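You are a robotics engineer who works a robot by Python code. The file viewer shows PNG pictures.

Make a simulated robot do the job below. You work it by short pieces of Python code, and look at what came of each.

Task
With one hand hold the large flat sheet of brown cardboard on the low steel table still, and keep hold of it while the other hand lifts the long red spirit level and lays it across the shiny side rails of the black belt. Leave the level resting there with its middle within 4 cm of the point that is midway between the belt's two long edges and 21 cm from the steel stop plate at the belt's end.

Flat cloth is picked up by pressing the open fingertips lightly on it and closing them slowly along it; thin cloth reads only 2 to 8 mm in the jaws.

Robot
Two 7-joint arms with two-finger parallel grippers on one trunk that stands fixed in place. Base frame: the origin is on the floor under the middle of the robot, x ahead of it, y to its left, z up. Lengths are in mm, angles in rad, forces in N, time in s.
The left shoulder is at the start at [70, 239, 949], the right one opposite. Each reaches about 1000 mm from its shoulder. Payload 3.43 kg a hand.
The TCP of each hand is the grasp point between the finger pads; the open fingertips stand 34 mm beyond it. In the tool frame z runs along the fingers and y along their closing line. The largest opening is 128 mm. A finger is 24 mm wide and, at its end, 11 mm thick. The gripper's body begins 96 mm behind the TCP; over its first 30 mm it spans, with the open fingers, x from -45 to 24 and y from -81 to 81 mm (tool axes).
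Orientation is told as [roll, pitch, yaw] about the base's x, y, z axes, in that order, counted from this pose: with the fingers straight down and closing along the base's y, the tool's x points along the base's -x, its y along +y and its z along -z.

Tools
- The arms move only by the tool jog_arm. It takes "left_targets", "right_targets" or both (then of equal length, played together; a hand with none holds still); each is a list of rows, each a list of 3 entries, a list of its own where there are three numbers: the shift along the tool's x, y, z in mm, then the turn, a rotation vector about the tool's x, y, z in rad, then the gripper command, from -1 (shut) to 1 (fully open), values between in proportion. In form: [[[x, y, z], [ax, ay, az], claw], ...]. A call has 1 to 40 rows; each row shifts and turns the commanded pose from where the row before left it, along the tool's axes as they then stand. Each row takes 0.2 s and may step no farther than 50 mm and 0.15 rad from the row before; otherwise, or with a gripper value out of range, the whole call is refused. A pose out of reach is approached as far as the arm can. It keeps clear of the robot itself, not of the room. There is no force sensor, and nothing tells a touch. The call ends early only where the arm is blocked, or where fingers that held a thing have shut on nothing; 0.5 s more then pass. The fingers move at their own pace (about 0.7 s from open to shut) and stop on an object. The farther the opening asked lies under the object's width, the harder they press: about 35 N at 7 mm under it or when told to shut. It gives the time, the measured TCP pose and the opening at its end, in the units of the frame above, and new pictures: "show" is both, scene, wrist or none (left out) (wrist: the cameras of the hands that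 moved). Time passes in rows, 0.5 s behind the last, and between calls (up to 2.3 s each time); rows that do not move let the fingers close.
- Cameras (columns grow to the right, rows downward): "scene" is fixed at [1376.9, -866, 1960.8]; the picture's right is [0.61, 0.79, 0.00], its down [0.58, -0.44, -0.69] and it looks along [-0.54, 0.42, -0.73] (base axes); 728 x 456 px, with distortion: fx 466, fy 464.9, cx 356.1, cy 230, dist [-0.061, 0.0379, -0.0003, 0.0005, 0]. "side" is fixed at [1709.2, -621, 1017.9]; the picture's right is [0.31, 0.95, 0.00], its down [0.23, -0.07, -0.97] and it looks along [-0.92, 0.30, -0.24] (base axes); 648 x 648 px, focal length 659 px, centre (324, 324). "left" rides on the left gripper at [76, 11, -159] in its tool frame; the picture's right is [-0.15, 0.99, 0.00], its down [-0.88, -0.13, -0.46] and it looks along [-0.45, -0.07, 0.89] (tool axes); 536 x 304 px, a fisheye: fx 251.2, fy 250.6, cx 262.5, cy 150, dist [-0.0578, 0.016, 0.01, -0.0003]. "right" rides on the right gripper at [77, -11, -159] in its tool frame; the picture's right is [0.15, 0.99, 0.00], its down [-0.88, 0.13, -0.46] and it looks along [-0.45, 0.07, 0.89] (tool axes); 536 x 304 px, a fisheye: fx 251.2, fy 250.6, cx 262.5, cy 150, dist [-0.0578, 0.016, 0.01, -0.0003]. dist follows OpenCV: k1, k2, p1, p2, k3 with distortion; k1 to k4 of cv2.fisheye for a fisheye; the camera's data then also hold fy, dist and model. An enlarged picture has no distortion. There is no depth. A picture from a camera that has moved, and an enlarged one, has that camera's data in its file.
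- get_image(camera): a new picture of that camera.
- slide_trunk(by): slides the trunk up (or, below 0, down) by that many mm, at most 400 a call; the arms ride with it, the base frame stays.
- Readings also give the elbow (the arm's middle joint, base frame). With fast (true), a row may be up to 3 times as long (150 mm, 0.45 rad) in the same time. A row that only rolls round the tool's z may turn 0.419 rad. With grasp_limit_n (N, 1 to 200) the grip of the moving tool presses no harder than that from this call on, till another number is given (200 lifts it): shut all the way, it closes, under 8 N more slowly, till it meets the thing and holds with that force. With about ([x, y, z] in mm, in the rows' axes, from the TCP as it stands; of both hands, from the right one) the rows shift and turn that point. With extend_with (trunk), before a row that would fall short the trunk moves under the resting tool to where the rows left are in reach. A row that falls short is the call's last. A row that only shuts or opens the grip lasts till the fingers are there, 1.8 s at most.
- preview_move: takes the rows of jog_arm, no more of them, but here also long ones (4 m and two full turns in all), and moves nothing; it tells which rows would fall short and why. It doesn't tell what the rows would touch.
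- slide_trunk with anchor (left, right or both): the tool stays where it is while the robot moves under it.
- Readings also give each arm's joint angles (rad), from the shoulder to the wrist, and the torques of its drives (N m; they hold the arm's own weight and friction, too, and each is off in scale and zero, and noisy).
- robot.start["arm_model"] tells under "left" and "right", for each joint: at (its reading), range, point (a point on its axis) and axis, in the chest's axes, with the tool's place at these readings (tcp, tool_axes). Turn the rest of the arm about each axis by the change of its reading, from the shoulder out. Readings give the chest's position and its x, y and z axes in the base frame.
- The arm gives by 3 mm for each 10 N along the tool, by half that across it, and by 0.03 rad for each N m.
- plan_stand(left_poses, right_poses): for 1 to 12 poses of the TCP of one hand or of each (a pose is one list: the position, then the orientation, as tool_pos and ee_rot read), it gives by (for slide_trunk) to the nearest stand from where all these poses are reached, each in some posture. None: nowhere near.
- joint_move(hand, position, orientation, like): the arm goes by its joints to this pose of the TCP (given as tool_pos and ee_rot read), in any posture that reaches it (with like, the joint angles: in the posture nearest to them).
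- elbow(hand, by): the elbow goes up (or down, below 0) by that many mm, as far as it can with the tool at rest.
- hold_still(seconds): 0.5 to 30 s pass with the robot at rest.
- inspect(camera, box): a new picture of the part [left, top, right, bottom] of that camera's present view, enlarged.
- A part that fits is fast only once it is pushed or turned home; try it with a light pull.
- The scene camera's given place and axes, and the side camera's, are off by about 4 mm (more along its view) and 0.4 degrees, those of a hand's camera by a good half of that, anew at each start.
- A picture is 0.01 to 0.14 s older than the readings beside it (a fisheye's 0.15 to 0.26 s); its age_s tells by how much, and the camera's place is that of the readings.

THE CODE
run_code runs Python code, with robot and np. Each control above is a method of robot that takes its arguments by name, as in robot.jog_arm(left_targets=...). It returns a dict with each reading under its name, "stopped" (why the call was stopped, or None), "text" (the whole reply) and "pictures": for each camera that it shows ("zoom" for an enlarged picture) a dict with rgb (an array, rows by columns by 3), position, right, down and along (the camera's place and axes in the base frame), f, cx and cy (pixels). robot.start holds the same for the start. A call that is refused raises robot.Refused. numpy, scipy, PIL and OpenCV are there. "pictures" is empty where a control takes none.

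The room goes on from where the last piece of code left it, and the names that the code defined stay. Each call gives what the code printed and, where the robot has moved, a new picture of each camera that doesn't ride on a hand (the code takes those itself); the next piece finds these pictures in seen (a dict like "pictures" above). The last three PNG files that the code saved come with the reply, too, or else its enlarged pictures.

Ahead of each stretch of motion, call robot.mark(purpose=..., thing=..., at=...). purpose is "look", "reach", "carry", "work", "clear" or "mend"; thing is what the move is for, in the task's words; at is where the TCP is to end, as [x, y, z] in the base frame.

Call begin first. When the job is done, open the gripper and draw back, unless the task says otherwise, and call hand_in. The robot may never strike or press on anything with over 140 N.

Request:
begin()

```text
The code runs in /workdir/runs/start0.
time: 0.0
left_tool_pos: [688.6, -0.2, 1100.0]
left_ee_rot: [0.001, 0.0, 0.003]
left_gripper_width: 127.9
left_joint angles: [2.175, -0.152, -1.778, 0.382, -1.058, 2.007, -2.555]
left_joint torques: [27.62, 5.25, 2.33, -5.25, -0.21, 0.45, -0.08]
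left_elbow: [418.0, 140.4, 1179.6]
right_tool_pos: [456.0, -413.9, 1177.0]
right_ee_rot: [0.003, 0.003, -0.002]
right_gripper_width: 128.3
right_joint angles: [2.866, 0.784, -2.297, 1.415, -0.812, 2.012, -2.665]
right_joint torques: [12.12, -12.11, 5.95, -3.75, 0.39, 0.17, -0.12]
right_elbow: [177.1, -523.4, 1250.1]
trunk travel left (down, up): [-429.0, 511.0]
chest position: [3.1, -1.5, 949.4]
chest axes: [[1.0, 0.0, -0.0037], [0.0, 1.0, 0.0018], [0.0037, -0.0018, 1.0]]
at 0 s; pictures: scene, side
```

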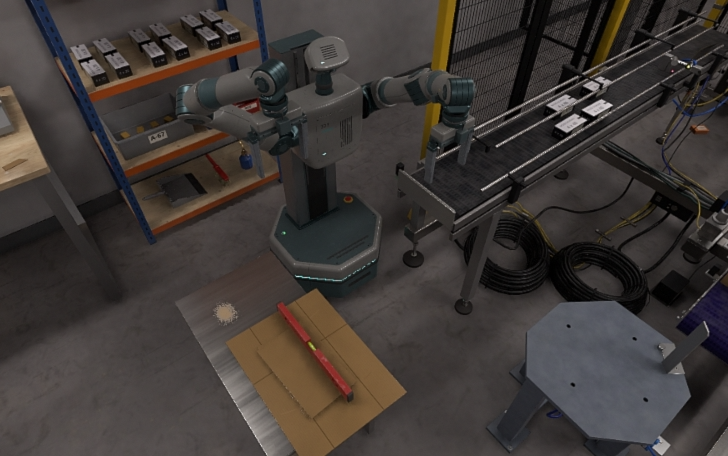

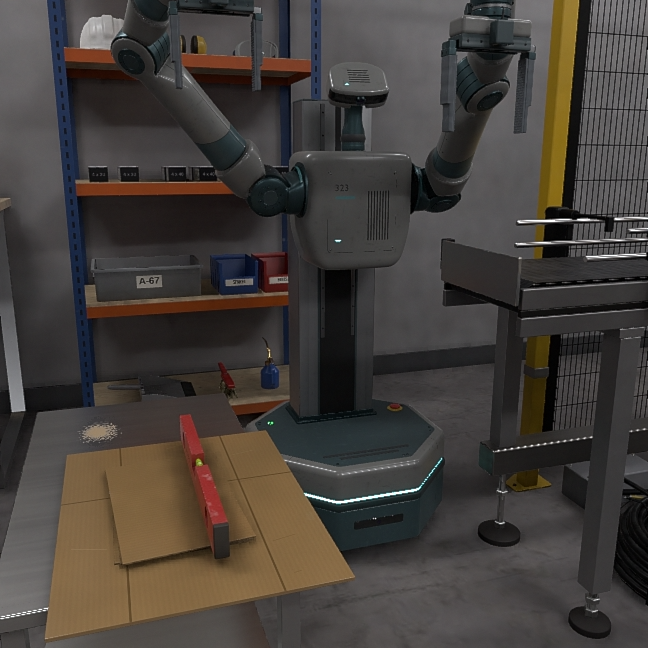

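```python
import json
from PIL import Image
s=robot.start
for k,v in s.items():
    if k not in('pictures','text'): print(k, v)
for k,p in s['pictures'].items():
    print(k,{a:b for a,b in p.items() if a!='rgb'})
def sv(p,n): Image.fromarray(np.asarray(p['rgb']).astype('uint8')).save(n)
Z={}
def insp(cam,box,n):
    r=robot.inspect(camera=cam,box=box); p=r['pictures']['zoom']; Z[n]=p; sv(p,n+'.png')
    print(n,p['rgb'].shape,{a:b for a,b in p.items() if a!='rgb'}); return p
insp('scene',[170,240,420,456],'sc_table')
insp('side',[0,380,380,648],'sd_table')
insp('scene',[380,60,620,260],'sc_belt')
```

```text
stopped None
time 0.0
left_tool_pos [688.6, -0.2, 1100.0]
left_ee_rot [0.001, 0.0, 0.003]
left_gripper_width 127.9
left_joint angles [2.175, -0.152, -1.778, 0.382, -1.058, 2.007, -2.555]
left_joint torques [27.62, 5.25, 2.33, -5.25, -0.21, 0.45, -0.08]
left_elbow [418.0, 140.4, 1179.6]
right_tool_pos [456.0, -413.9, 1177.0]
right_ee_rot [0.003, 0.003, -0.002]
right_gripper_width 128.3
right_joint angles [2.866, 0.784, -2.297, 1.415, -0.812, 2.012, -2.665]
right_joint torques [12.12, -12.11, 5.95, -3.75, 0.39, 0.17, -0.12]
right_elbow [177.1, -523.4, 1250.1]
trunk travel left (down, up) [-429.0, 511.0]
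chest position [3.1, -1.5, 949.4]
chest axes [[1.0, 0.0, -0.0037], [0.0, 1.0, 0.0018], [0.0037, -0.0018, 1.0]]
arm_model {'left': {'at': [2.17416, -0.15219, -1.77901, 0.38153, -1.05784, 2.00748, -2.55446], 'range': [[-1.15192, 2.96706], [-0.40143, 2.56563], [-2.56563, 2.56563], [0.03491, 2.51327], [-2.86234, 2.86234], [-2.00713, 2.00713], [-3.00197, 3.00197]], 'point': [[66.5, 165.0, 0.3], [66.5, 241.1, 0.2], [170.8, 221.8, 72.7], [414.2, 145.1, 233.6], [505.1, 118.7, 294.4], [677.3, 4.3, 392.7], [677.7, 4.1, 337.7]], 'axis': [[0.0, -1.0, 0.0018], [-0.5704, 0.0015, 0.8213], [-0.8118, 0.1505, -0.5641], [0.5839, 0.2029, -0.7861], [-0.752, 0.5, -0.4295], [0.553, 0.8332, 0.0016], [-0.0069, 0.0026, 1.0]], 'slides': [False, False, False, False, False, False, False], 'tcp': [678.9, 3.6, 156.7], 'tool_axes': [[-1.0, -0.0012, -0.0069], [-0.0011, 1.0, -0.0026], [0.0069, -0.0026, -1.0]]}, 'right': {'at': [2.86583, 0.78435, -2.29668, 1.41616, -0.81158, 2.01167, -2.66477], 'range': [[-1.15192, 2.96706], [-0.40143, 2.56563], [-2.56563, 2.56563], [0.03491, 2.51327], [-2.86234, 2.86234], [-2.00713, 2.00713], [-3.00197, 3.00197]], 'point': [[66.5, -161.6, 0.9], [66.5, -237.7, 1.0], [90.9, -328.3, 88.8], [173.5, -522.5, 304.4], [262.0, -503.2, 371.2], [445.4, -408.2, 469.8], [445.7, -408.3, 414.8]], 'axis': [[0.0, -1.0, 0.0018], [0.9632, -0.0005, -0.2687], [0.1902, -0.7051, 0.6831], [-0.5944, 0.4711, 0.6517], [0.8013, 0.4151, 0.4308], [-0.4581, 0.8889, -0.0042], [0.006, -0.0016, -1.0]], 'slides': [False, False, False, False, False, False, False], 'tcp': [446.8, -408.6, 233.8], 'tool_axes': [[-1.0, 0.001, -0.006], [0.001, 1.0, -0.0016], [0.006, -0.0016, -1.0]]}}
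scene {'position': array([1376.9, -866. , 1960.8]), 'right': array([0.6077, 0.7942, 0.    ]), 'down': array([ 0.5778, -0.4421, -0.6861]), 'along': array([-0.5449,  0.4169, -0.7275]), 'f': 466.0, 'cx': 356.1, 'cy': 230.0, 'fy': 464.9, 'dist': array([-0.061 ,  0.0379, -0.0003,  0.0005,  0.    ]), 'model': 'radial', 'age_s': 0.054}
right {'position': array([ 379.5, -423.7, 1336.5]), 'right': array([-0.1464,  0.9892,  0.0033]), 'down': array([0.8815, 0.129 , 0.4543]), 'along': array([ 0.449 ,  0.0694, -0.8909]), 'f': 251.2, 'cx': 262.5, 'cy': 150.0, 'fy': 250.6, 'dist': array([-0.0578,  0.016 ,  0.01  , -0.0003]), 'model': 'fisheye', 'age_s': 0.207}
left {'position': array([ 610.8,   10.6, 1259. ]), 'right': array([0.1455, 0.9894, 0.002 ]), 'down': array([ 0.8806, -0.1303,  0.4556]), 'along': array([ 0.451 , -0.0645, -0.8901]), 'f': 251.2, 'cx': 262.5, 'cy': 150.0, 'fy': 250.6, 'dist': array([-0.0578,  0.016 ,  0.01  , -0.0003]), 'model': 'fisheye', 'age_s': 0.196}
side {'position': array([1709.2, -621. , 1017.9]), 'right': array([0.3114, 0.9503, 0.    ]), 'down': array([ 0.227 , -0.0744, -0.9711]), 'along': array([-0.9228,  0.3023, -0.2388]), 'f': 659.1, 'cx': 324.0, 'cy': 324.0, 'age_s': 0.042}
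sc_table (453, 728, 3) {'position': array([1376.9, -866. , 1960.8]), 'right': array([0.6077, 0.7942, 0.    ]), 'down': array([ 0.5778, -0.4421, -0.6861]), 'along': array([-0.5449,  0.4169, -0.7275]), 'f': 955.7, 'cx': 492.3, 'cy': -20.6, 'age_s': 0.054}
sd_table (648, 648, 3) {'position': array([1709.2, -621. , 1017.9]), 'right': array([0.3114, 0.9503, 0.    ]), 'down': array([ 0.227 , -0.0744, -0.9711]), 'along': array([-0.9228,  0.3023, -0.2388]), 'f': 1123.9, 'cx': 552.5, 'cy': 95.5, 'age_s': 0.042}
sc_belt (453, 728, 3) {'position': array([1376.9, -866. , 1960.8]), 'right': array([0.6077, 0.7942, 0.    ]), 'down': array([ 0.5778, -0.4421, -0.6861]), 'along': array([-0.5449,  0.4169, -0.7275]), 'f': 1033.9, 'cx': 38.9, 'cy': 385.5, 'age_s': 0.054}
at 0 s; pictures: sc_table.png, sd_table.png, sc_belt.png
```

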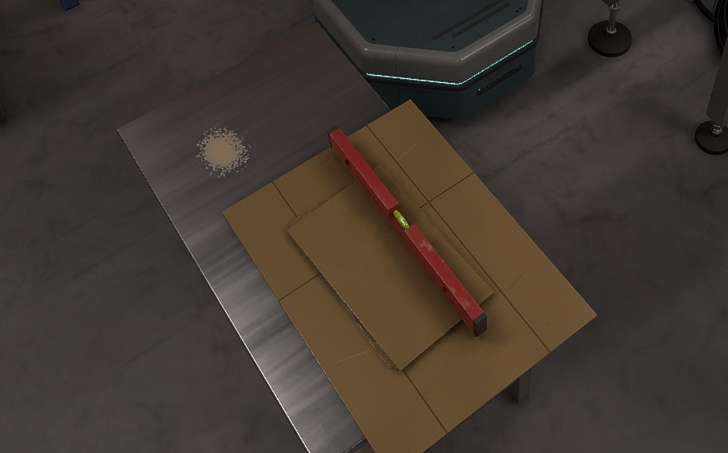

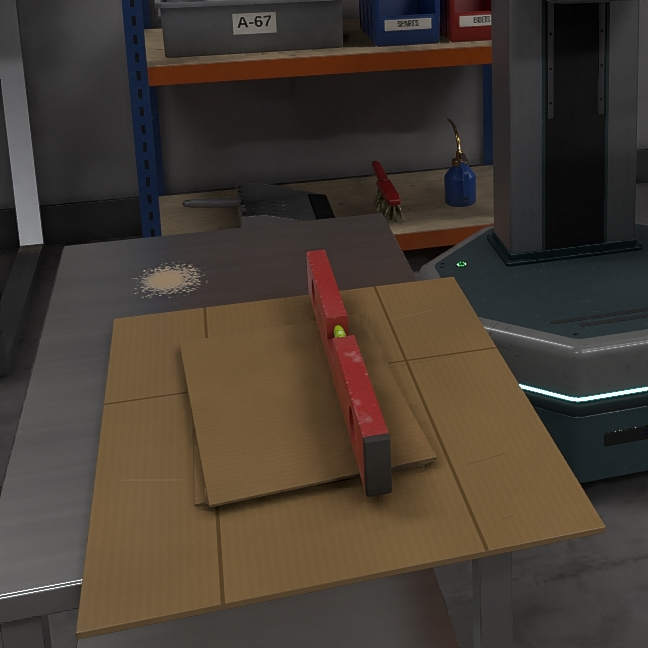

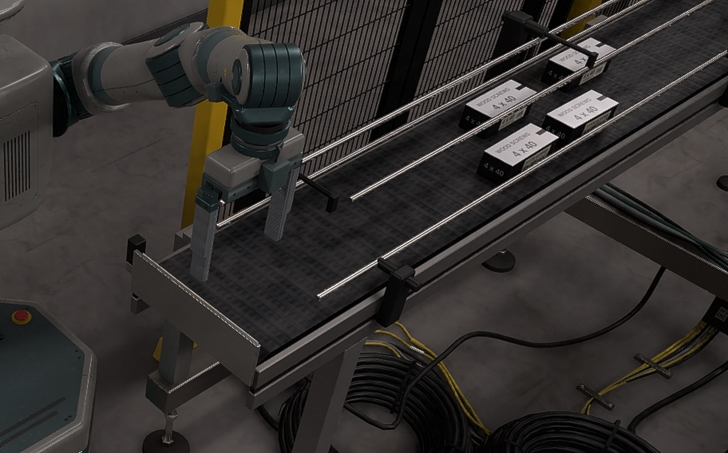

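```python
insp('side',[420,160,648,388],'sd_belt')
for c in('left','right'):
    p=robot.get_image(camera=c)['pictures'][c]; Z[c+'0']=p
    Image.fromarray(p['rgb']).resize((1072,608),Image.LANCZOS).save(c+'0.png')
```

```text
sd_belt (648, 648, 3) {'position': array([1709.2, -621. , 1017.9]), 'right': array([0.3114, 0.9503, 0.    ]), 'down': array([ 0.227 , -0.0744, -0.9711]), 'along': array([-0.9228,  0.3023, -0.2388]), 'f': 1873.2, 'cx': -272.8, 'cy': 466.1, 'age_s': 0.042}
at 0 s; pictures: sd_belt.png, left0.png, right0.png
```

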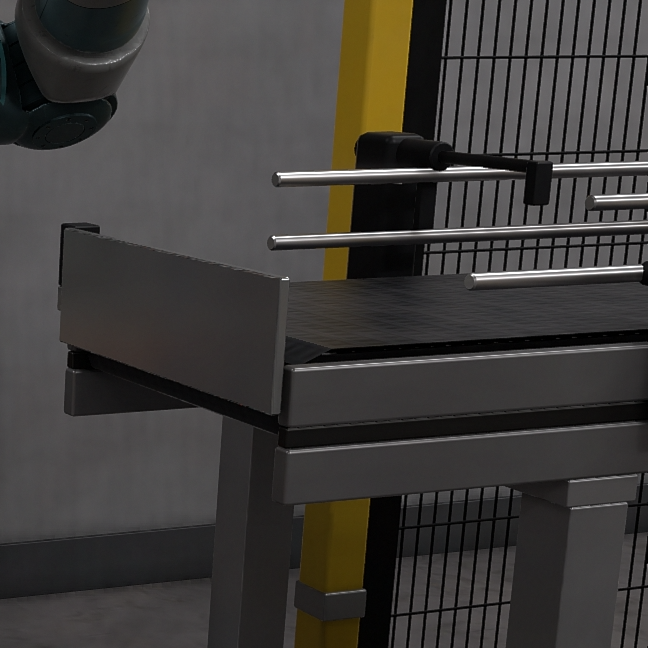

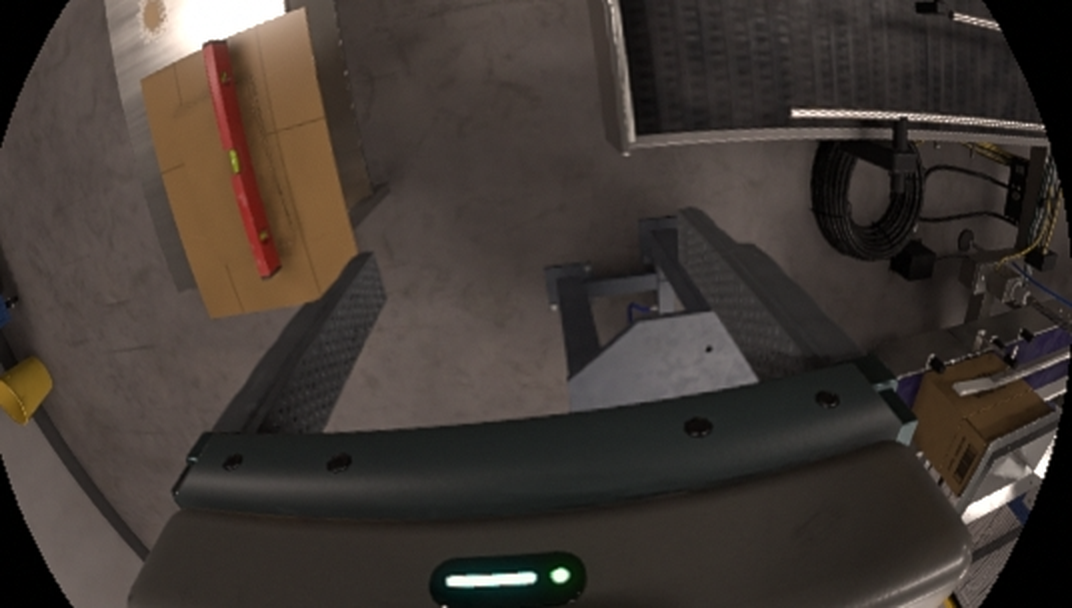

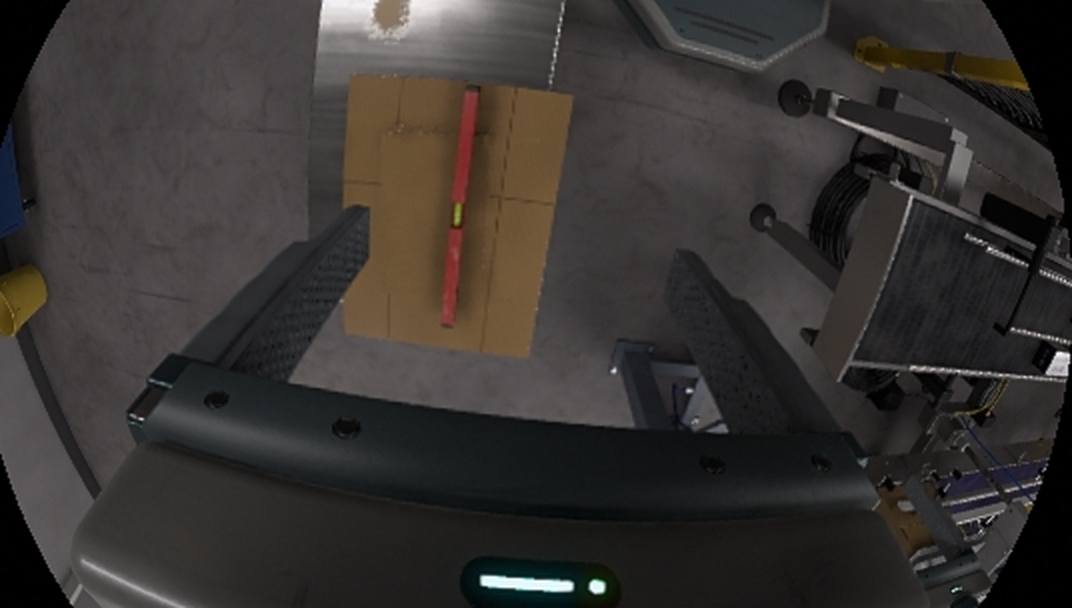

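```python
insp('scene',[390,130,540,240],'sc_belt2')
insp('right',[400,70,536,200],'r_belt')
insp('left',[280,0,536,110],'l_belt')
```

```text
sc_belt2 (453, 728, 3) {'position': array([1376.9, -866. , 1960.8]), 'right': array([0.6077, 0.7942, 0.    ]), 'down': array([ 0.5778, -0.4421, -0.6861]), 'along': array([-0.5449,  0.4169, -0.7275]), 'f': 1896.3, 'cx': -83.2, 'cy': 412.0, 'age_s': 0.054}
r_belt (536, 536, 3) {'position': array([ 379.5, -423.7, 1336.5]), 'right': array([-0.1464,  0.9892,  0.0033]), 'down': array([0.8815, 0.129 , 0.4543]), 'along': array([ 0.449 ,  0.0694, -0.8909]), 'f': 125.0, 'cx': 267.8, 'cy': 267.8, 'age_s': 0.207}
l_belt (536, 536, 3) {'position': array([ 610.8,   10.6, 1259. ]), 'right': array([0.1455, 0.9894, 0.002 ]), 'down': array([ 0.8806, -0.1303,  0.4556]), 'along': array([ 0.451 , -0.0645, -0.8901]), 'f': 258.4, 'cx': -18.4, 'cy': 554.1, 'age_s': 0.196}
at 0 s; pictures: sc_belt2.png, r_belt.png, l_belt.png
```

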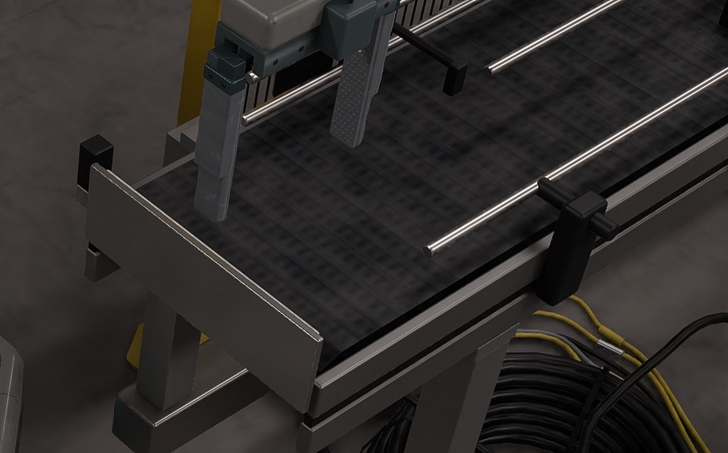

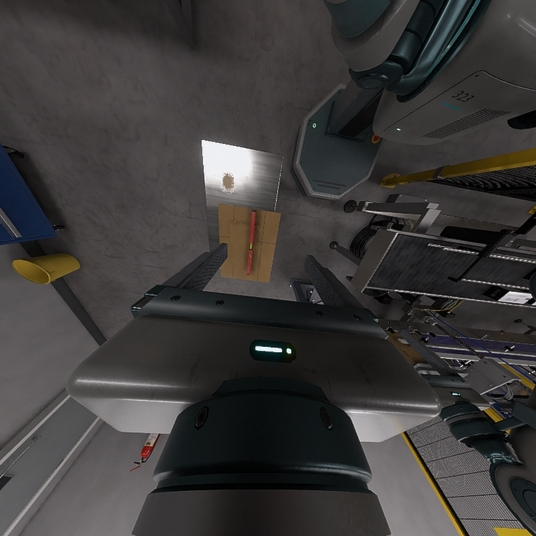

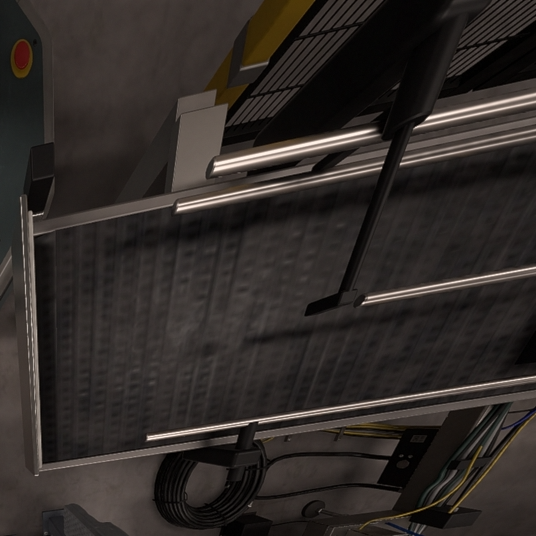

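```python
import cv2
np.set_printoptions(precision=1,suppress=True,linewidth=160)
def ray(p,u,v):
    if isinstance(p,str): p=Z[p]
    if 'model' in p:
        K=np.array([[p['f'],0,p['cx']],[0,p['fy'],p['cy']],[0,0,1.]])
        pt=np.array([[[u,v]]],float)
        if p['model']=='fisheye': x,y=cv2.fisheye.undistortPoints(pt,K,np.array(p['dist'],float))[0,0]
        else: x,y=cv2.undistortPoints(pt,K,np.array(p['dist'],float))[0,0]
    else: x,y=(u-p['cx'])/p['f'],(v-p['cy'])/p['f']
    d=p['along']+x*p['right']+y*p['down']
    return np.array(p['position'],float),d/np.linalg.norm(d)
def tri(*obs):
    A=np.zeros((3,3));b=np.zeros(3);R=[ray(*o) for o in obs]
    for o,d in R:
        M=np.eye(3)-np.outer(d,d);A+=M;b+=M@o
    x=np.linalg.solve(A,b)
    return x,np.array([np.linalg.norm(np.cross(x-o,d)) for o,d in R])
def onz(p,u,v,z):
    o,d=ray(p,u,v);return o+d*(z-o[2])/d[2]
def proj(p,X):
    if isinstance(p,str): p=Z[p]
    d=np.array(X,float)-p['position'];x=d@p['right']/(d@p['along']);y=d@p['down']/(d@p['along'])
    if p.get('model')=='fisheye':
        r=np.hypot(x,y);t=np.arctan(r);k=p['dist'];td=t*(1+k[0]*t**2+k[1]*t**4+k[2]*t**6+k[3]*t**8)
        x,y=x*td/r,y*td/r
    elif 'model' in p:
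        r2=x*x+y*y;k=p['dist'];s_=1+k[0]*r2+k[1]*r2*r2;x,y=x*s_,y*s_
    return np.array([p['cx']+p['f']*x,p['cy']+p.get('fy',p['f'])*y])
print('upper far',tri(('sc_belt2',251,77),('sd_belt',276,180),('l_belt',211,168)))
print('lower far',tri(('sc_belt2',245,121),('sd_belt',271,243),('l_belt',176,207)))
print('near',tri(('sc_belt2',428,250),('sd_belt',468,282),('l_belt',147,438)))
print('center',tri(('sc_belt2',489,69),('sd_belt',589,203),('l_belt',360,301)))
print('plate near top',tri(('sc_belt2',321,338),('sd_belt',285,278),('l_belt',37,474)))
print('plate far top',tri(('sc_belt2',94,164),('sd_belt',66,228),('l_belt',23,197)))
print('cardb c1',tri(('sc_table',410,99),('sd_table',455,277),('right0',573/2,95/2),('left0',304/2,8/2)))
print('cardb c2',tri(('sc_table',597,315),('sd_table',605,527),('right0',528/2,357/2)))
print('cardb c3',tri(('sc_table',223,212),('sd_table',114,319),('right0',351/2,74/2),('left0',141/2,79/2)))
print('cardb c4',tri(('sd_table',77,634),('right0',343/2,333/2),('left0',212/2,318/2)))
print('table c',tri(('sc_table',117,130),('sd_table',64,246)))
print('table c',tri(('sc_table',316,20),('sd_table',383,214)))
print('level end near robot',tri(('sc_table',334,130),('sd_table',316,251),('right0',473/2,88/2)))
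print('level end far',tri(('sc_table',480,317),('sd_table',376,436),('right0',447/2,325/2)))
insp('scene',[255,290,375,420],'sc_lev')
insp('side',[110,405,280,575],'sd_lev')
insp('right',[165,30,295,185],'r_lev')
```

```text
upper far (array([430.4, 252.6, 886.8]), array([7.3, 2.5, 5.5]))
lower far (array([430.8, 252.4, 837.2]), array([6.2, 2.5, 4.7]))
near (array([663. , 251. , 839.7]), array([6.4, 4.2, 4.6]))
center (array([548.4, 450.9, 874.8]), array([8.3, 3.4, 5.8]))
plate near top (array([690.2,  85.7, 852.5]), array([5. , 3.5, 3.3]))
plate far top (array([405.8,  83.9, 852.1]), array([6.6, 2.4, 5.5]))
cardb c1 (array([ 418.9, -328.9,  462. ]), array([8. , 3.1, 3.8, 7.4]))
cardb c2 (array([ 952.7, -327.8,  457.8]), array([4. , 2.8, 2.2]))
cardb c3 (array([ 418.6, -725.3,  460.9]), array([6.2, 3.3, 1.9, 5.6]))
cardb c4 (array([ 959.2, -728.3,  457.7]), array([1.5, 2.4, 3.3]))
table c (array([ 126. , -804.5,  450.4]), array([2.5, 2.5]))
table c (array([ 106.3, -362.7,  440.3]), array([2.2, 2.2]))
level end near robot (array([ 424.2, -496.8,  519.5]), array([3.9, 2.6, 2.1]))
level end far (array([ 862.5, -497.1,  521.2]), array([3.9, 3.1, 1.8]))
sc_lev (453, 728, 3) {'position': array([1376.9, -866. , 1960.8]), 'right': array([0.6, 0.8, 0. ]), 'down': array([ 0.6, -0.4, -0.7]), 'along': array([-0.5,  0.4, -0.7]), 'f': 1593.5, 'cx': 506.3, 'cy': -206.1, 'age_s': 0.054}
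sd_lev (648, 648, 3) {'position': array([1709.2, -621. , 1017.9]), 'right': array([0.3, 1. , 0. ]), 'down': array([ 0.2, -0.1, -1. ]), 'along': array([-0.9,  0.3, -0.2]), 'f': 2512.3, 'cx': 815.7, 'cy': -308.8, 'age_s': 0.042}
r_lev (536, 536, 3) {'position': array([ 379.5, -423.7, 1336.5]), 'right': array([-0.1,  1. ,  0. ]), 'down': array([0.9, 0.1, 0.5]), 'along': array([ 0.4,  0.1, -0.9]), 'f': 750.2, 'cx': 385.9, 'cy': 423.5, 'age_s': 0.207}
at 0 s; pictures: sc_lev.png, sd_lev.png, r_lev.png
```

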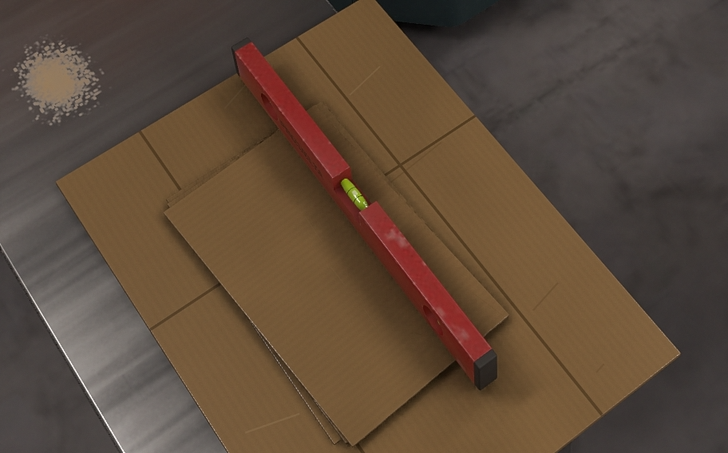

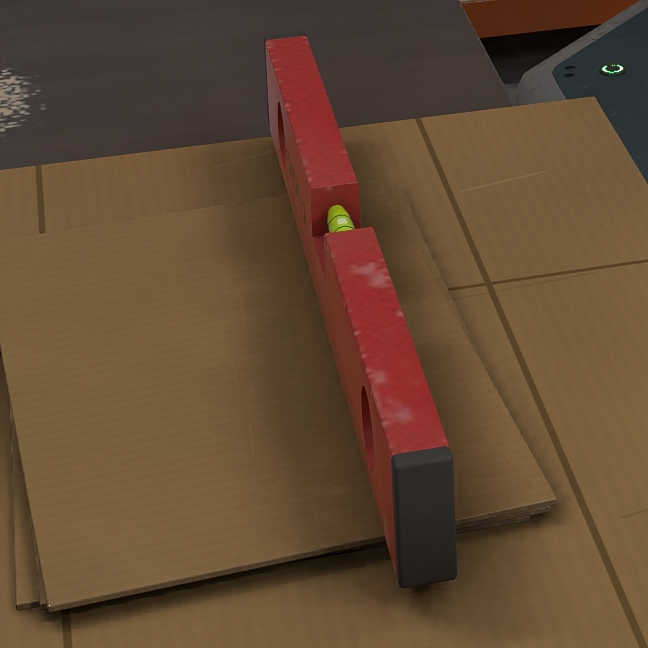

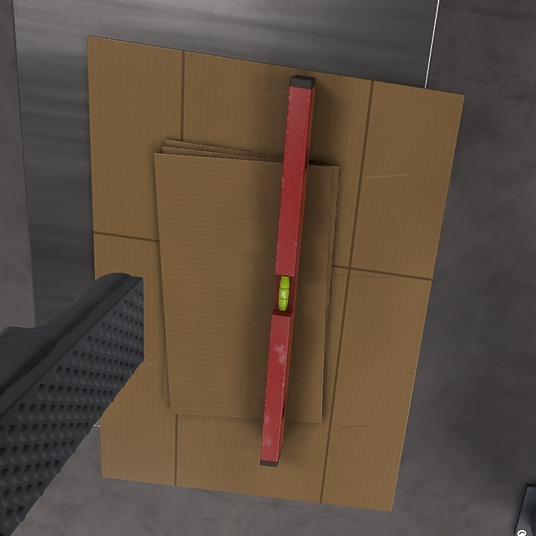

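```python
from PIL import ImageDraw
CAM={k:robot.start['pictures'][k] for k in('scene','side','left','right')}
def zoom_at(cam,X,base=None,half=None):
    b=base or CAM[cam];u,v=proj(b,X);H,W=b['rgb'].shape[:2]
    hw=half or W/12;hh=hw*H/W
    l=min(max(u-hw,0),W-2*hw);t=min(max(v-hh,0),H-2*hh)
    return robot.inspect(camera=cam,box=[int(l),int(t),int(l+2*hw),int(t+2*hh)])['pictures']['zoom']
def tile(p,X,r=50,S=300):
    u,v=proj(p,X);u=int(round(u));v=int(round(v))
    im=Image.fromarray(p['rgb']).crop((u-r,v-r,u+r,v+r)).resize((S,S),Image.BICUBIC)
    a=np.asarray(im).astype(float);a=255*(a/255)**0.7
    q=dict(p);k=S/(2*r);q['f']=p['f']*k;q['cx']=(p['cx']-(u-r))*k;q['cy']=(p['cy']-(v-r))*k;q['rgb']=a.astype('uint8')
    return q
def montage(rows,name,S=300):
    im=Image.new('RGB',(S*max(len(r) for r in rows),S*len(rows)))
    d=ImageDraw.Draw(im)
    for i,r in enumerate(rows):
        for j,n in enumerate(r):
            if n is None: continue
            im.paste(Image.fromarray(Z[n]['rgb']),(j*S,i*S));d.text((j*S+3,i*S+3),n,fill=(0,255,0))
            d.rectangle((j*S,i*S,j*S+S,i*S+S),outline=(255,255,255))
    im.save(name)
P0={'c1':[419,-329,460],'c2':[953,-328,458],'c3':[419,-725,460],'c4':[959,-728,458],'pn':[690,86,852],'pf':[406,84,852],'rn':[663,251,839],'ru':[430,252,887],'rc':[548,451,875]}
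rows=[]
for n,X in P0.items():
    row=[]
    for c in CAM:
        try:
            p=zoom_at(c,X);r=int(max(12,p['f']*30/np.linalg.norm(np.array(X)-p['position'])))
            Z[n+'_'+c]=tile(p,X,r=r);row.append(n+'_'+c);print(n,c,p['f'],r)
        except Exception as e: print(n,c,e);row.append(None)
    rows.append(row)
montage(rows[:3],'m1.png');montage(rows[3:6],'m2.png');montage(rows[6:],'m3.png')
```

```text
c1 scene 2754.1 44
c1 side 3954.5 82
c1 left 890.4 30
c1 right 1320.0 44
c2 scene 2697.9 49
c2 side 3954.5 120
c2 left 1296.2 41
c2 right 1450.8 41
c3 scene 2700.9 45
c3 side 3954.5 84
c3 left 311.3 12
c3 right 1061.8 34
c4 scene 2680.7 51
c4 side 3954.5 125
c4 left 874.3 22
c4 right 1245.1 34
pn scene 2754.1 51
pn side 3954.5 94
pn left 1314.8 93
pn right 836.6 32
pf scene 2757.1 47
pf side 3954.5 79
pf left 1242.0 80
pf right 608.3 25
rn scene 2748.0 47
rn side 3954.5 86
rn left 859.4 52
rn right 635.0 21
ru scene 2739.1 45
ru side 3954.5 76
ru left 798.9 50
ru right 250.0 12
rc scene 2724.3 43
rc side 3954.5 74
rc left 332.3 16
rc right 125.0 12
at 0 s; pictures: m1.png, m2.png, m3.png
```

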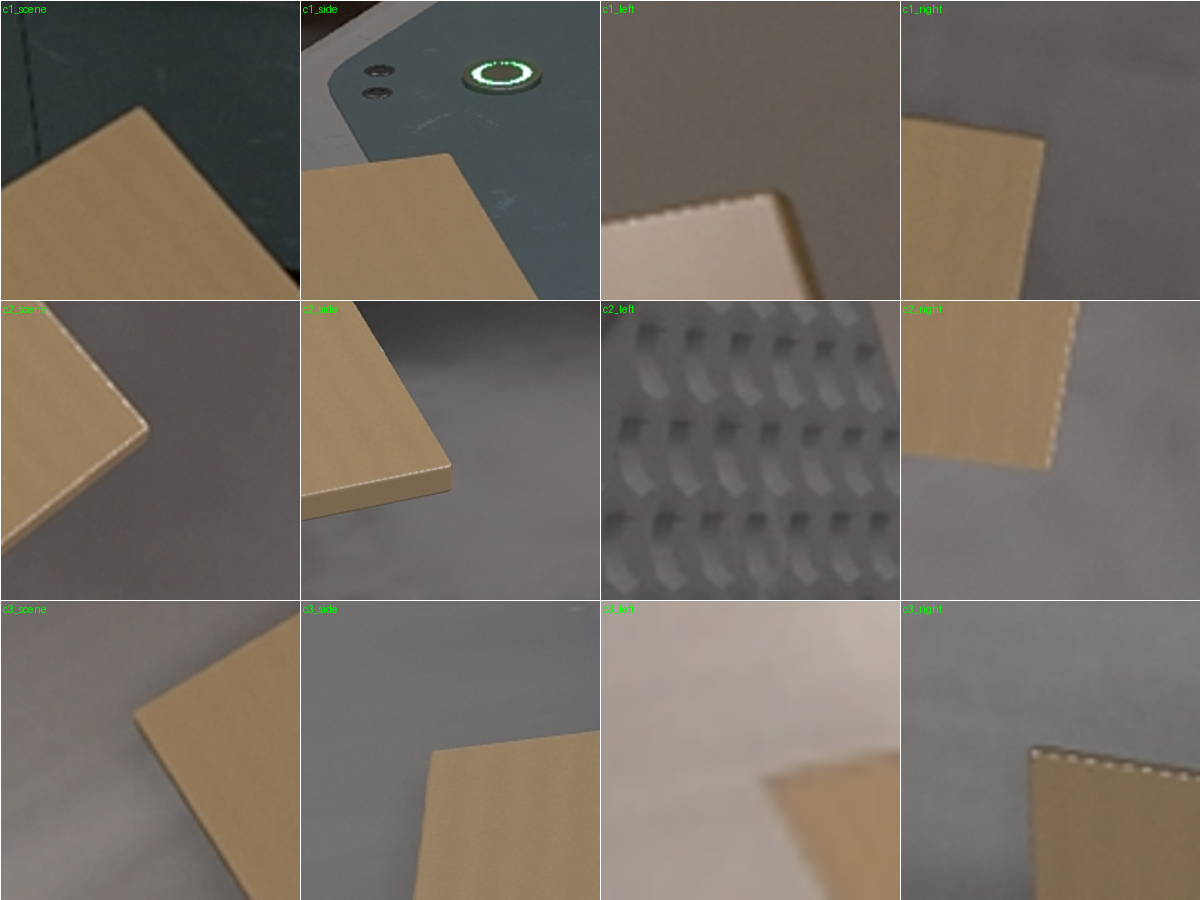

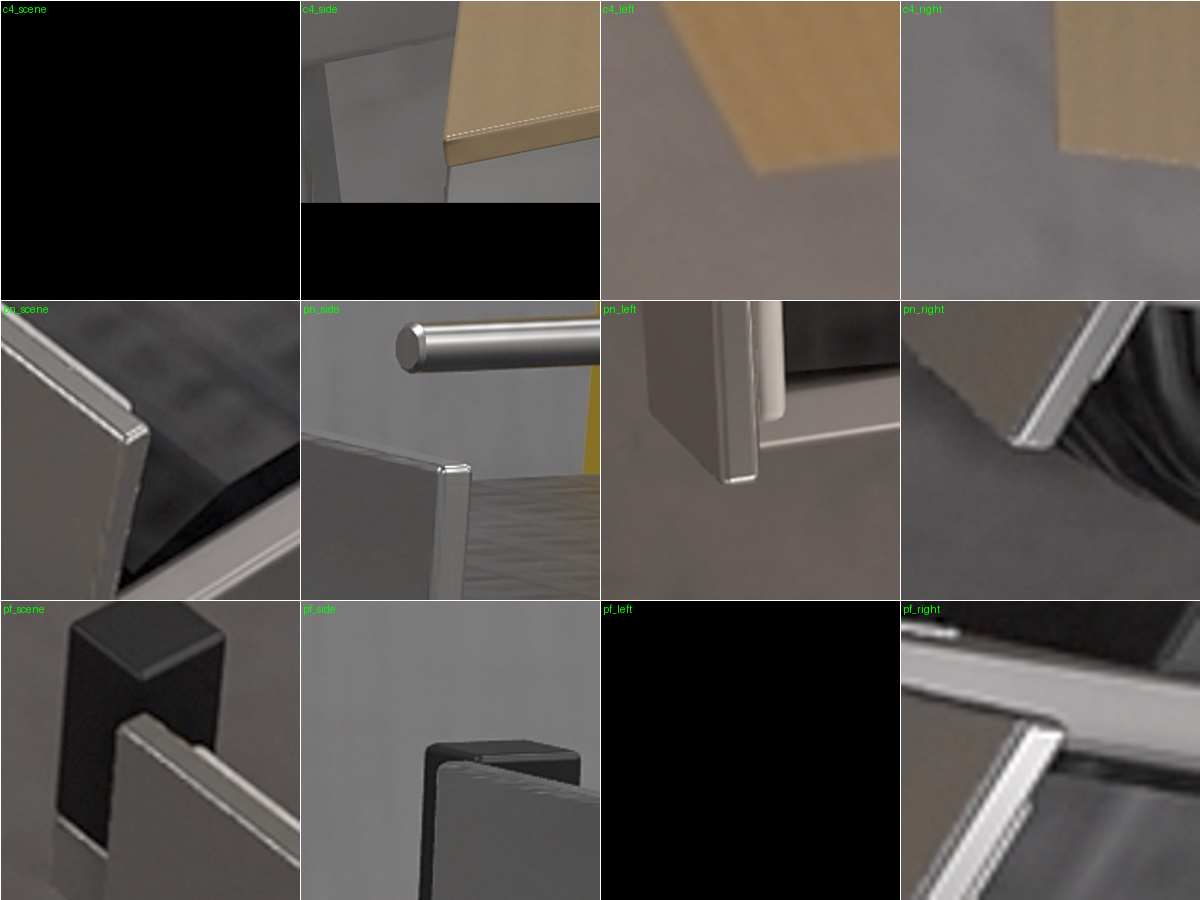

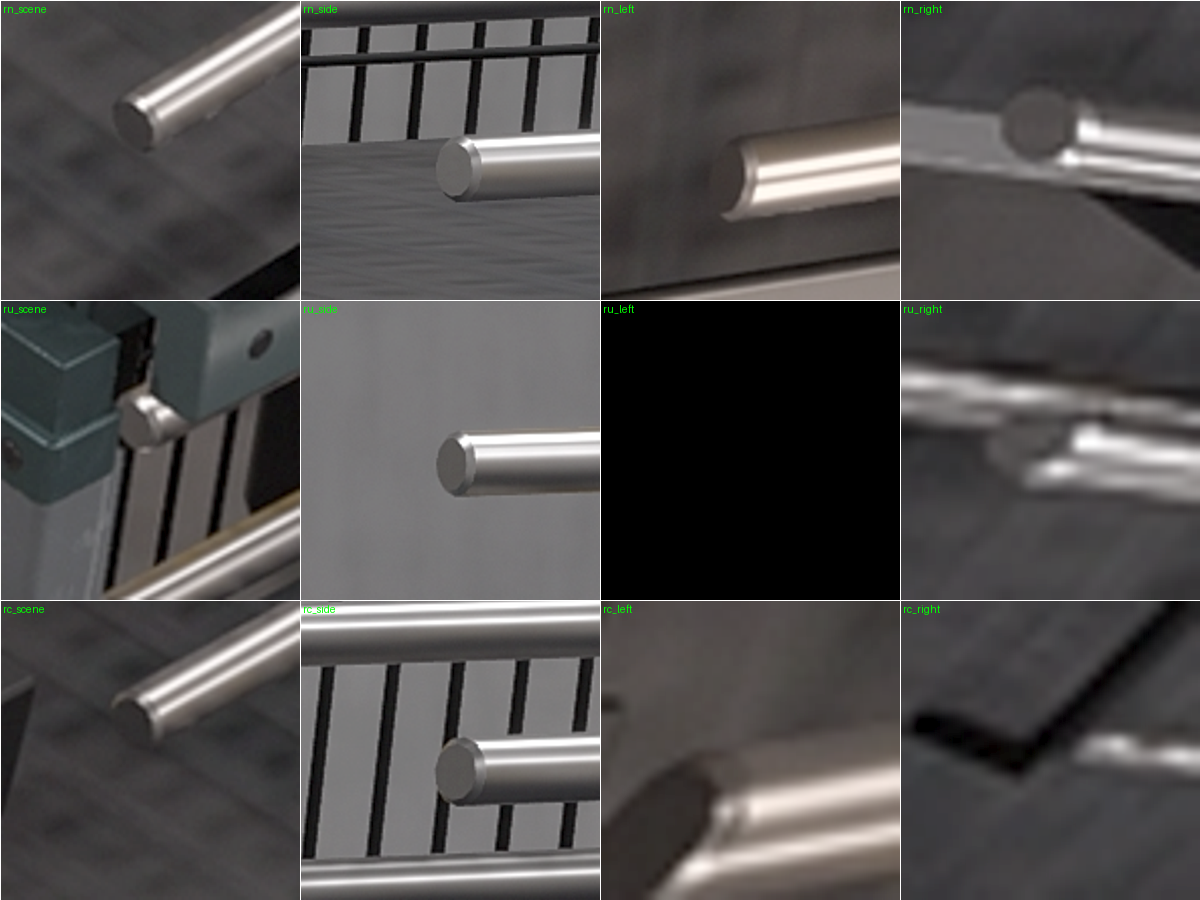

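```python
from scipy.spatial.transform import Rotation as Rot
R0=np.diag([-1.,1,-1])
def Rof(rpy): return Rot.from_euler('xyz',rpy).as_matrix()@R0
def rpyof(R): return Rot.from_matrix(R@R0.T).as_euler('xyz')
rows=[];TIP={}
for h in('left','right'):
    T=np.array(s[h+'_tool_pos']);R=Rof(s[h+'_ee_rot']);row=[]
    for sg in(-1,1):
        X=T+R@np.array([0,sg*69.5,34]);TIP[h[0]+str(sg)]=X
        for c in('scene','side'):
            p=zoom_at(c,X);r=int(p['f']*30/np.linalg.norm(X-p['position']));n=f't{h[0]}{sg}_{c}';Z[n]=tile(p,X,r=r);row.append(n)
            im=Image.fromarray(Z[n]['rgb']);d=ImageDraw.Draw(im)
            pts=[tuple(proj(Z[n],T+R@np.array([a,sg*b,34]))) for a,b in((-12,64),(12,64),(12,75),(-12,75),(-12,64))]
            d.line(pts,fill=(255,0,0));Z[n]['rgb']=np.asarray(im)
    rows.append(row)
montage(rows,'m1.png')
insp('left',[110,0,210,130],'l_edge')
insp('side',[0,520,330,648],'sd_front')
```

```text
l_edge (536, 536, 3) {'position': array([ 610.8,   10.6, 1259. ]), 'right': array([0.1, 1. , 0. ]), 'down': array([ 0.9, -0.1,  0.5]), 'along': array([ 0.5, -0.1, -0.9]), 'f': 698.8, 'cx': 643.0, 'cy': 592.6, 'age_s': 0.196}
sd_front (648, 648, 3) {'position': array([1709.2, -621. , 1017.9]), 'right': array([0.3, 1. , 0. ]), 'down': array([ 0.2, -0.1, -1. ]), 'along': array([-0.9,  0.3, -0.2]), 'f': 1294.2, 'cx': 636.2, 'cy': 11.8, 'age_s': 0.042}
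at 0 s; pictures: m1.png, l_edge.png, sd_front.png
```

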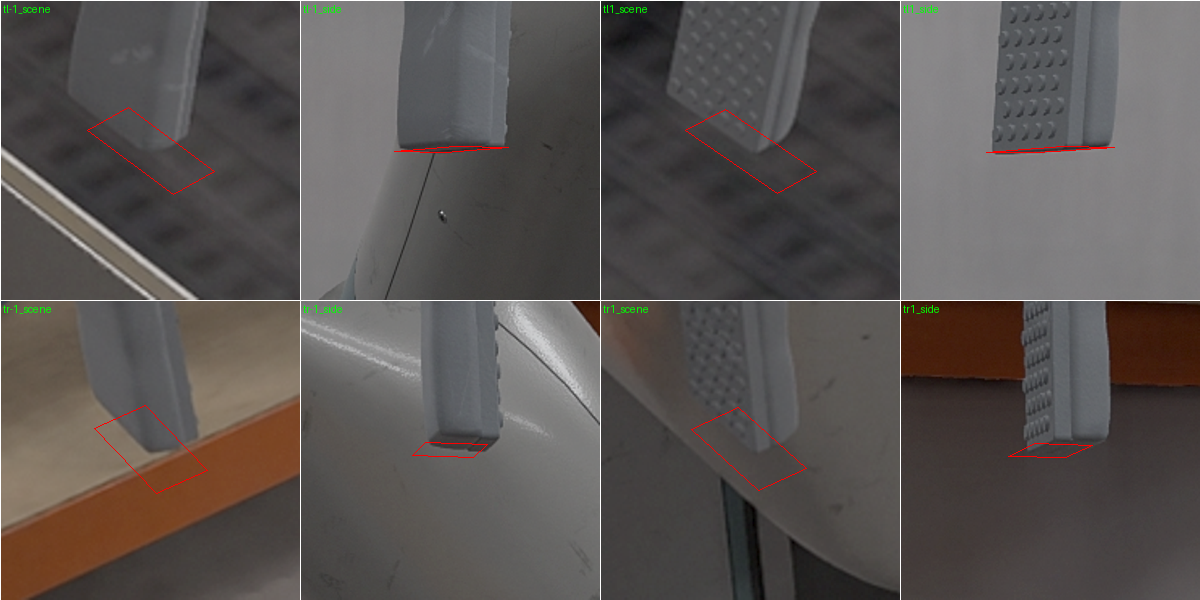

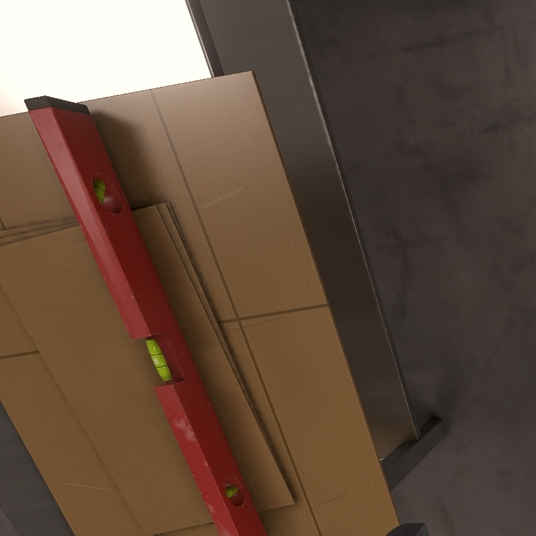

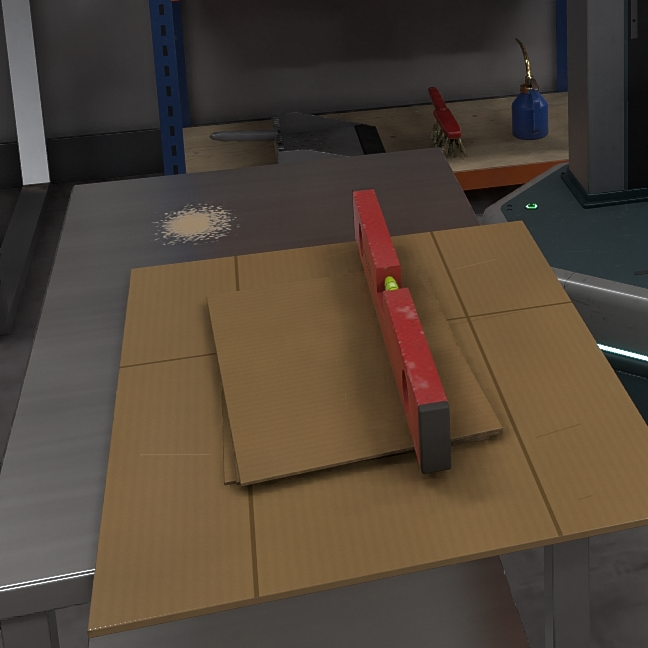

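```python
from scipy.optimize import least_squares
OBS={ 'c1':{'scene':(139,105),'side':(149,153),'left':(172,194),'right':(144,141)},
'c2':{'scene':(149,127),'side':(152,164),'right':(152,169)},
'c3':{'scene':(133,113),'side':(131,152),'left':(162,180),'right':(131,153)},
'c4':{'side':(143,140),'left':(160,175),'right':(159,150)},
'pn':{'scene':(137,133),'side':(156,166),'left':(139,182),'right':(136,148)},
'pf':{'scene':(130,119),'side':(148,161),'right':(147,127)},
'rn':{'scene':(133,124),'side':(154,170),'left':(128,180),'right':(138,124)},
'ru':{'scene':(134,122),'side':(152,165)},
'rc':{'scene':(132,122),'side':(155,172)}}
KN={}
for h,sg,o in(('left',1,{'scene':(158,154),'side':(167,151)}),('right',1,{'scene':(160,152),'side':(152,140)})):
    KN[f't{h[0]}{sg}']=(np.array(s[h+'_tool_pos'])+Rof(s[h+'_ee_rot'])@np.array([-12,64.5,34]),o)
cams=list(CAM);names=list(OBS)
def adj(p,d):
    R=Rot.from_rotvec(d[3:]).as_matrix();q=dict(p);q['position']=p['position']+d[:3]
    for k in('right','down','along'):q[k]=R@p[k]
    return q
def res(x):
    D={c:x[6*i:6*i+6] for i,c in enumerate(cams)};P={n:x[24+3*i:27+3*i] for i,n in enumerate(names)};r=[]
    for n in names:
        for c,uv in OBS[n].items(): r+=list((proj(adj(Z[n+'_'+c],D[c]),P[n])-uv)/(3 if c in('scene','side') else 5))
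    for n,(X,o) in KN.items():
        for c,uv in o.items(): r+=list((proj(adj(Z[n+'_'+c],D[c]),X)-uv)/7)
    for c in cams:
        k=1 if c in('scene','side') else .6
        r+=list(D[c][:3]/(3.5*k))+list(D[c][3:]/(0.005*k))
    zs=[P[n][2] for n in('c1','c2','c3','c4')];r+=list((np.array(zs)-np.mean(zs))/.3);r.append((P['pn'][2]-P['pf'][2])/.3)
    return np.array(r)
x0=np.r_[np.zeros(24),np.ravel([P0[n] for n in names])].astype(float)
sol=least_squares(res,x0,x_scale=np.r_[np.tile([1,1,1,.001,.001,.001],4),np.ones(3*len(names))]);x=sol.x
D={c:x[6*i:6*i+6] for i,c in enumerate(cams)};P={n:x[24+3*i:27+3*i] for i,n in enumerate(names)}
print(sol.cost,np.abs(sol.fun).max())
for c in cams: print(c,D[c][:3],D[c][3:]*1000)
for n in names: print(n,P[n])
def A(n):
    c={'sc':'scene','sd':'side','l':'left','r':'right'}[n.split('_')[0]];return adj(Z[n],D[c])
zt=P['c1'][2]
print('table edge',onz(A('r_lev'),426,87,zt-6),onz(A('r_lev'),438,2,zt-6),onz(A('l_edge'),213,76,zt-6),onz(A('sc_table'),389,109,zt-6),onz(A('sc_table'),316,20,zt-6))
print('table front',onz(A('sd_front'),0,588,zt-6),onz(A('sd_front'),90,573,zt-6))
print('lev near',tri((A('sc_lev'),240,43),(A('sd_lev'),286,38),(A('r_lev'),302,80)))
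print('lev far',tri((A('sc_lev'),487,358),(A('sd_lev'),422,453),(A('r_lev'),268,466)))
print('notch near',tri((A('sc_lev'),342,174),(A('sd_lev'),334,186),(A('r_lev'),285,275)))
print('notch far',tri((A('sc_lev'),369,207),(A('sd_lev'),349,231),(A('r_lev'),281,316)))
print('lev width',onz(A('sd_lev'),391,456,520),onz(A('sd_lev'),452,449,520))
o,d=ray(A('sd_lev'),428,584);print('bottom',o+d*(865-o[0])/d[0])
print('stack',[onz(A('r_lev'),*uv,zt+12) for uv in((155,154),(339,166),(324,422),(171,413))])
print('near holder',tri((A('sc_belt2'),543,181),(A('l_belt'),249,423)))
print('sensor',tri((A('sc_belt2'),455,66),(A('sd_belt'),538,162),(A('l_belt'),346,298)))
print('far post top',onz(A('sd_belt'),360,134,920),onz(A('sd_belt'),360,134,925))
print('belt edges',onz(A('l_belt'),41,464,800),onz(A('l_belt'),50,233,800),onz(A('l_belt'),500,388,800))
```

```text
6.9376114275416585 1.0865026485379699
scene [ 2.8 -1.9  3. ] [-1.7 -5.4 -0.1]
side [ 1.  -0.5 -0.8] [ 2.4 -0.5  1. ]
left [-0.6 -0.7  0.7] [-0.5  2.1  1.3]
right [ 0.9 -0.2 -0.9] [-0.3 -2.7 -3.2]
c1 [ 421.5 -330.1  459.4]
c2 [ 960.6 -329.9  459.3]
c3 [ 422.  -728.6  459.3]
c4 [ 961.1 -728.7  459.3]
pn [694.4  83.4 850.2]
pf [406.9  82.2 850.2]
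rn [665.5 249.3 836.4]
ru [432.  250.  885.2]
rc [550.3 449.3 872.6]
table edge [ 419.9 -372.3  453.4] [ 339.5 -373.5  453.4] [ 418.7 -369.9  453.4] [ 412.2 -373.3  453.4] [ 131.8 -370.6  453.4]
table front [ 893.  -787.   453.4] [ 895.1 -732.8  453.4]
lev near (array([ 428.2, -499. ,  517.4]), array([0.3, 0.2, 0.2]))
lev far (array([ 872.9, -499.5,  522.9]), array([0.8, 0.6, 0.3]))
notch near (array([ 627.8, -499.4,  519.7]), array([0.9, 0.7, 0.6]))
notch far (array([ 675.7, -499.2,  519.9]), array([0.9, 0.3, 0.6]))
lev width [ 867.5 -510.5  520. ] [ 869.6 -488.2  520. ]
bottom [ 865.  -498.3  462.5]
stack [array([ 527.4, -655.2,  471.4]), array([ 511.1, -454.9,  471.4]), array([ 828.3, -437.7,  471.4]), array([ 843.3, -633.5,  471.4])]
near holder (array([667.5, 397.3, 840.9]), array([3., 3.]))
sensor (array([551.2, 395.3, 905. ]), array([1.6, 0.8, 0.9]))
far post top [437.8 320.8 920. ] [503.3 272.3 925. ]
belt edges [686.8 101.1 800. ] [417.9 123.  800. ] [677.  790.4 800. ]
at 0 s; pictures: none, as the robot has not moved
```

```python
np.set_printoptions(precision=2,suppress=True,linewidth=170)
AM=s['arm_model'];CA=np.array(s['chest axes']).T
def fk(h,q,cz=949.4,full=False):
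    m=AM[h];R=np.eye(3);t=np.zeros(3);pts=[];axs=[]
    for i in range(7):
        p=np.array(m['point'][i]);a=np.array(m['axis'][i]);a=a/np.linalg.norm(a)
        pts.append(R@p+t);axs.append(R@a)
        Ri=cv2.Rodrigues(a*(q[i]-m['at'][i]))[0]
        t=t+R@(p-Ri@p);R=R@Ri
    c=np.array([3.1,-1.5,cz])+OFF[h]
    T=CA@(R@np.array(m['tcp'])+t)+c;Rt=CA@R@np.array(m['tool_axes']).T
    if full: return T,Rt,np.array(pts)@CA.T+c,np.array(axs)@CA.T
    return T,Rt
OFF={'left':np.zeros(3),'right':np.zeros(3)}
for h in OFF:
    T,R,pts,ax=fk(h,s[h+'_joint angles'],full=True);print(h,T,s[h+'_tool_pos'],rpyof(R),pts[3])
def ik(h,T,R,q0,cz=949.4,w=.5):
    rg=np.array(AM[h]['range']);q0=np.clip(q0,rg[:,0]+1e-3,rg[:,1]-1e-3)
    def f(q):
        t,r=fk(h,q,cz);return np.r_[t-T,300*Rot.from_matrix(r@R.T).as_rotvec(),w*(q-q0)]
    so=least_squares(f,q0,bounds=(rg[:,0],rg[:,1]),max_nfev=60);return so.x,np.linalg.norm(so.fun[:6])
print('yellow',onz(CAM['side'],530,483,0),'legs',onz(CAM['side'],498,535,0),onz(CAM['side'],590,625,0))
print('base', tri((CAM['scene'],326,278),(CAM['side'],340,503)))
for cz in (949,850,750):
  rng=np.random.default_rng(0);rg=np.array(AM['left']['range']);out=[]
  for k in range(25):
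    q,e=ik('left',np.array([500,-322,457.]),Rof([-np.pi/2,0,0.2]),rng.uniform(rg[:,0],rg[:,1]),cz)
    if e<1: out.append((fk('left',q,cz,True)[2][3],q))
  print(cz)
  for el,q in sorted(out,key=lambda a:a[0][2]): print(el,q)
print(robot.preview_move(left_targets=[[[150,-200,300],[0.8,0,0],0],[[0,0,250],[0.7,0,0],0]])['text'])
```

```text
left [ 682.43    1.6  1104.17] [688.6, -0.2, 1100.0] [-0. -0. -0.] [ 417.97  143.25 1182.06]
right [ 450.85 -410.75 1181.09] [456.0, -413.9, 1177.0] [-0. -0. -0.] [ 177.71 -524.44 1252.33]
yellow [ 50.85 629.93   0.  ] legs [287.16 359.26  -0.  ] [674.63 351.49   0.  ]
base (array([154.07, -92.02,  98.48]), array([26.58, 26.58]))
949
[209.41 119.31 561.29] [ 0.28 -0.24 -0.68  0.99 -1.3   0.69  2.8 ]
[211.1  121.07 561.35] [ 0.29 -0.23 -0.69  0.99  1.86 -0.68 -0.35]
[192.97  97.38 563.13] [ 0.24 -0.3  -0.52  0.99  1.67 -0.78 -0.32]
[192.    95.86 563.39] [ 0.24 -0.3  -0.51  0.99  1.66 -0.79 -0.32]
[180.61  75.89 567.92] [ 0.21 -0.36 -0.38  0.99  1.52 -0.87 -0.32]
[175.    63.4  571.92] [ 0.19 -0.4  -0.3   0.99  1.44 -0.92 -0.32]
[280.12 172.04 580.94] [ 0.49 -0.09 -1.2   0.99  2.7  -0.44 -0.73]
[324.98 183.1  608.47] [ 0.64 -0.06 -1.52  0.99 -2.86 -0.42 -1.19]
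[360.96 178.67 639.5 ] [ 0.77 -0.07 -1.81  0.99  0.84  0.51  1.64]
[364.21 177.43 642.84] [ 0.79 -0.07 -1.84  0.99 -2.26 -0.53 -1.52]
[411.5  119.96 718.27] [ 1.04 -0.24 -2.46  0.99  1.64  0.89  1.44]
850
[189.49 121.   455.17] [ 0.23 -0.23 -0.64  1.35  1.41 -0.7   0.16]
[177.75 105.6  456.7 ] [ 0.2  -0.28 -0.57  1.35 -1.79  0.77 -3.  ]
[166.6   88.76 459.9 ] [ 0.17 -0.32 -0.5   1.35  1.3  -0.83  0.12]
[165.7   87.32 460.24] [ 0.17 -0.33 -0.49  1.35  1.29 -0.84  0.11]
[239.13 171.06 461.54] [ 0.36 -0.1  -0.9   1.35  1.64 -0.47  0.18]
[159.54  76.9  462.99] [ 0.15 -0.36 -0.45  1.35  1.26 -0.88  0.1 ]
[252.35 181.29 465.89] [ 0.4  -0.07 -0.97  1.35 -1.43  0.41 -2.98]
[265.44 190.27 471.11] [ 0.44 -0.05 -1.03  1.35 -1.35  0.36 -3.  ]
[265.56 190.35 471.16] [ 0.44 -0.05 -1.04  1.35 -1.35  0.36 -3.  ]
[308.32 212.64 494.13] [ 0.57  0.01 -1.25  1.35 -0.9   0.2   3.  ]
[312.59 214.28 496.9 ] [ 0.58  0.01 -1.27  1.35  2.32 -0.18 -0.2 ]
[348.61 223.84 523.99] [ 0.7   0.04 -1.46  1.35 -2.86 -0.14 -1.15]
[367.21 225.45 540.78] [ 0.76  0.04 -1.56  1.35 -2.33 -0.18 -1.6 ]
[379.67 225.05 553.28] [ 0.81  0.04 -1.63  1.35  1.04  0.23  1.37]
[386.54 224.21 560.66] [ 0.84  0.04 -1.67  1.35 -2.01 -0.26 -1.83]
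[451.13 177.73 662.69] [ 1.16 -0.08 -2.2   1.35  1.72  0.69  1.17]
750
[239.58 154.78 364.96] [ 0.36 -0.14 -0.81  1.59  1.16 -0.61  0.68]
[178.01  83.07 365.18] [ 0.2  -0.33 -0.55  1.59  1.07 -0.89  0.49]
[162.18  58.91 371.68] [ 0.16 -0.4  -0.47  1.59  1.03 -0.97  0.43]
[161.95  58.7  371.73] [ 0.16 -0.4  -0.47  1.59 -2.11  0.97 -2.72]
[162.04  58.7  371.75] [ 0.16 -0.4  -0.47  1.59  1.03 -0.97  0.43]
[162.05  58.7  371.75] [ 0.16 -0.4  -0.47  1.59  1.03 -0.97  0.43]
[288.13 195.11 383.09] [ 0.5  -0.04 -1.01  1.59 -1.96  0.42 -2.29]
[292.03 197.84 385.12] [ 0.51 -0.03 -1.02  1.59 -1.96  0.4  -2.27]
[363.65 234.82 437.11] [ 0.74  0.06 -1.33  1.59 -2.38  0.13 -1.6 ]
[368.43 236.34 441.65] [ 0.75  0.07 -1.36  1.59 -2.5   0.12 -1.46]
[378.64 239.13 451.85] [ 0.79  0.07 -1.4   1.59 -2.86  0.09 -1.06]
[390.49 241.53 464.63] [ 0.84  0.08 -1.46  1.59  2.86  0.09 -0.45]
[460.98 226.68 573.53] [ 1.17  0.04 -1.9   1.59  1.96  0.44  0.8 ]
[483.12 188.48 645.51] [ 1.37 -0.06 -2.17  1.59  2.    0.69  1.  ]
every row is in reach
at 0 s; pictures: scene, side
```

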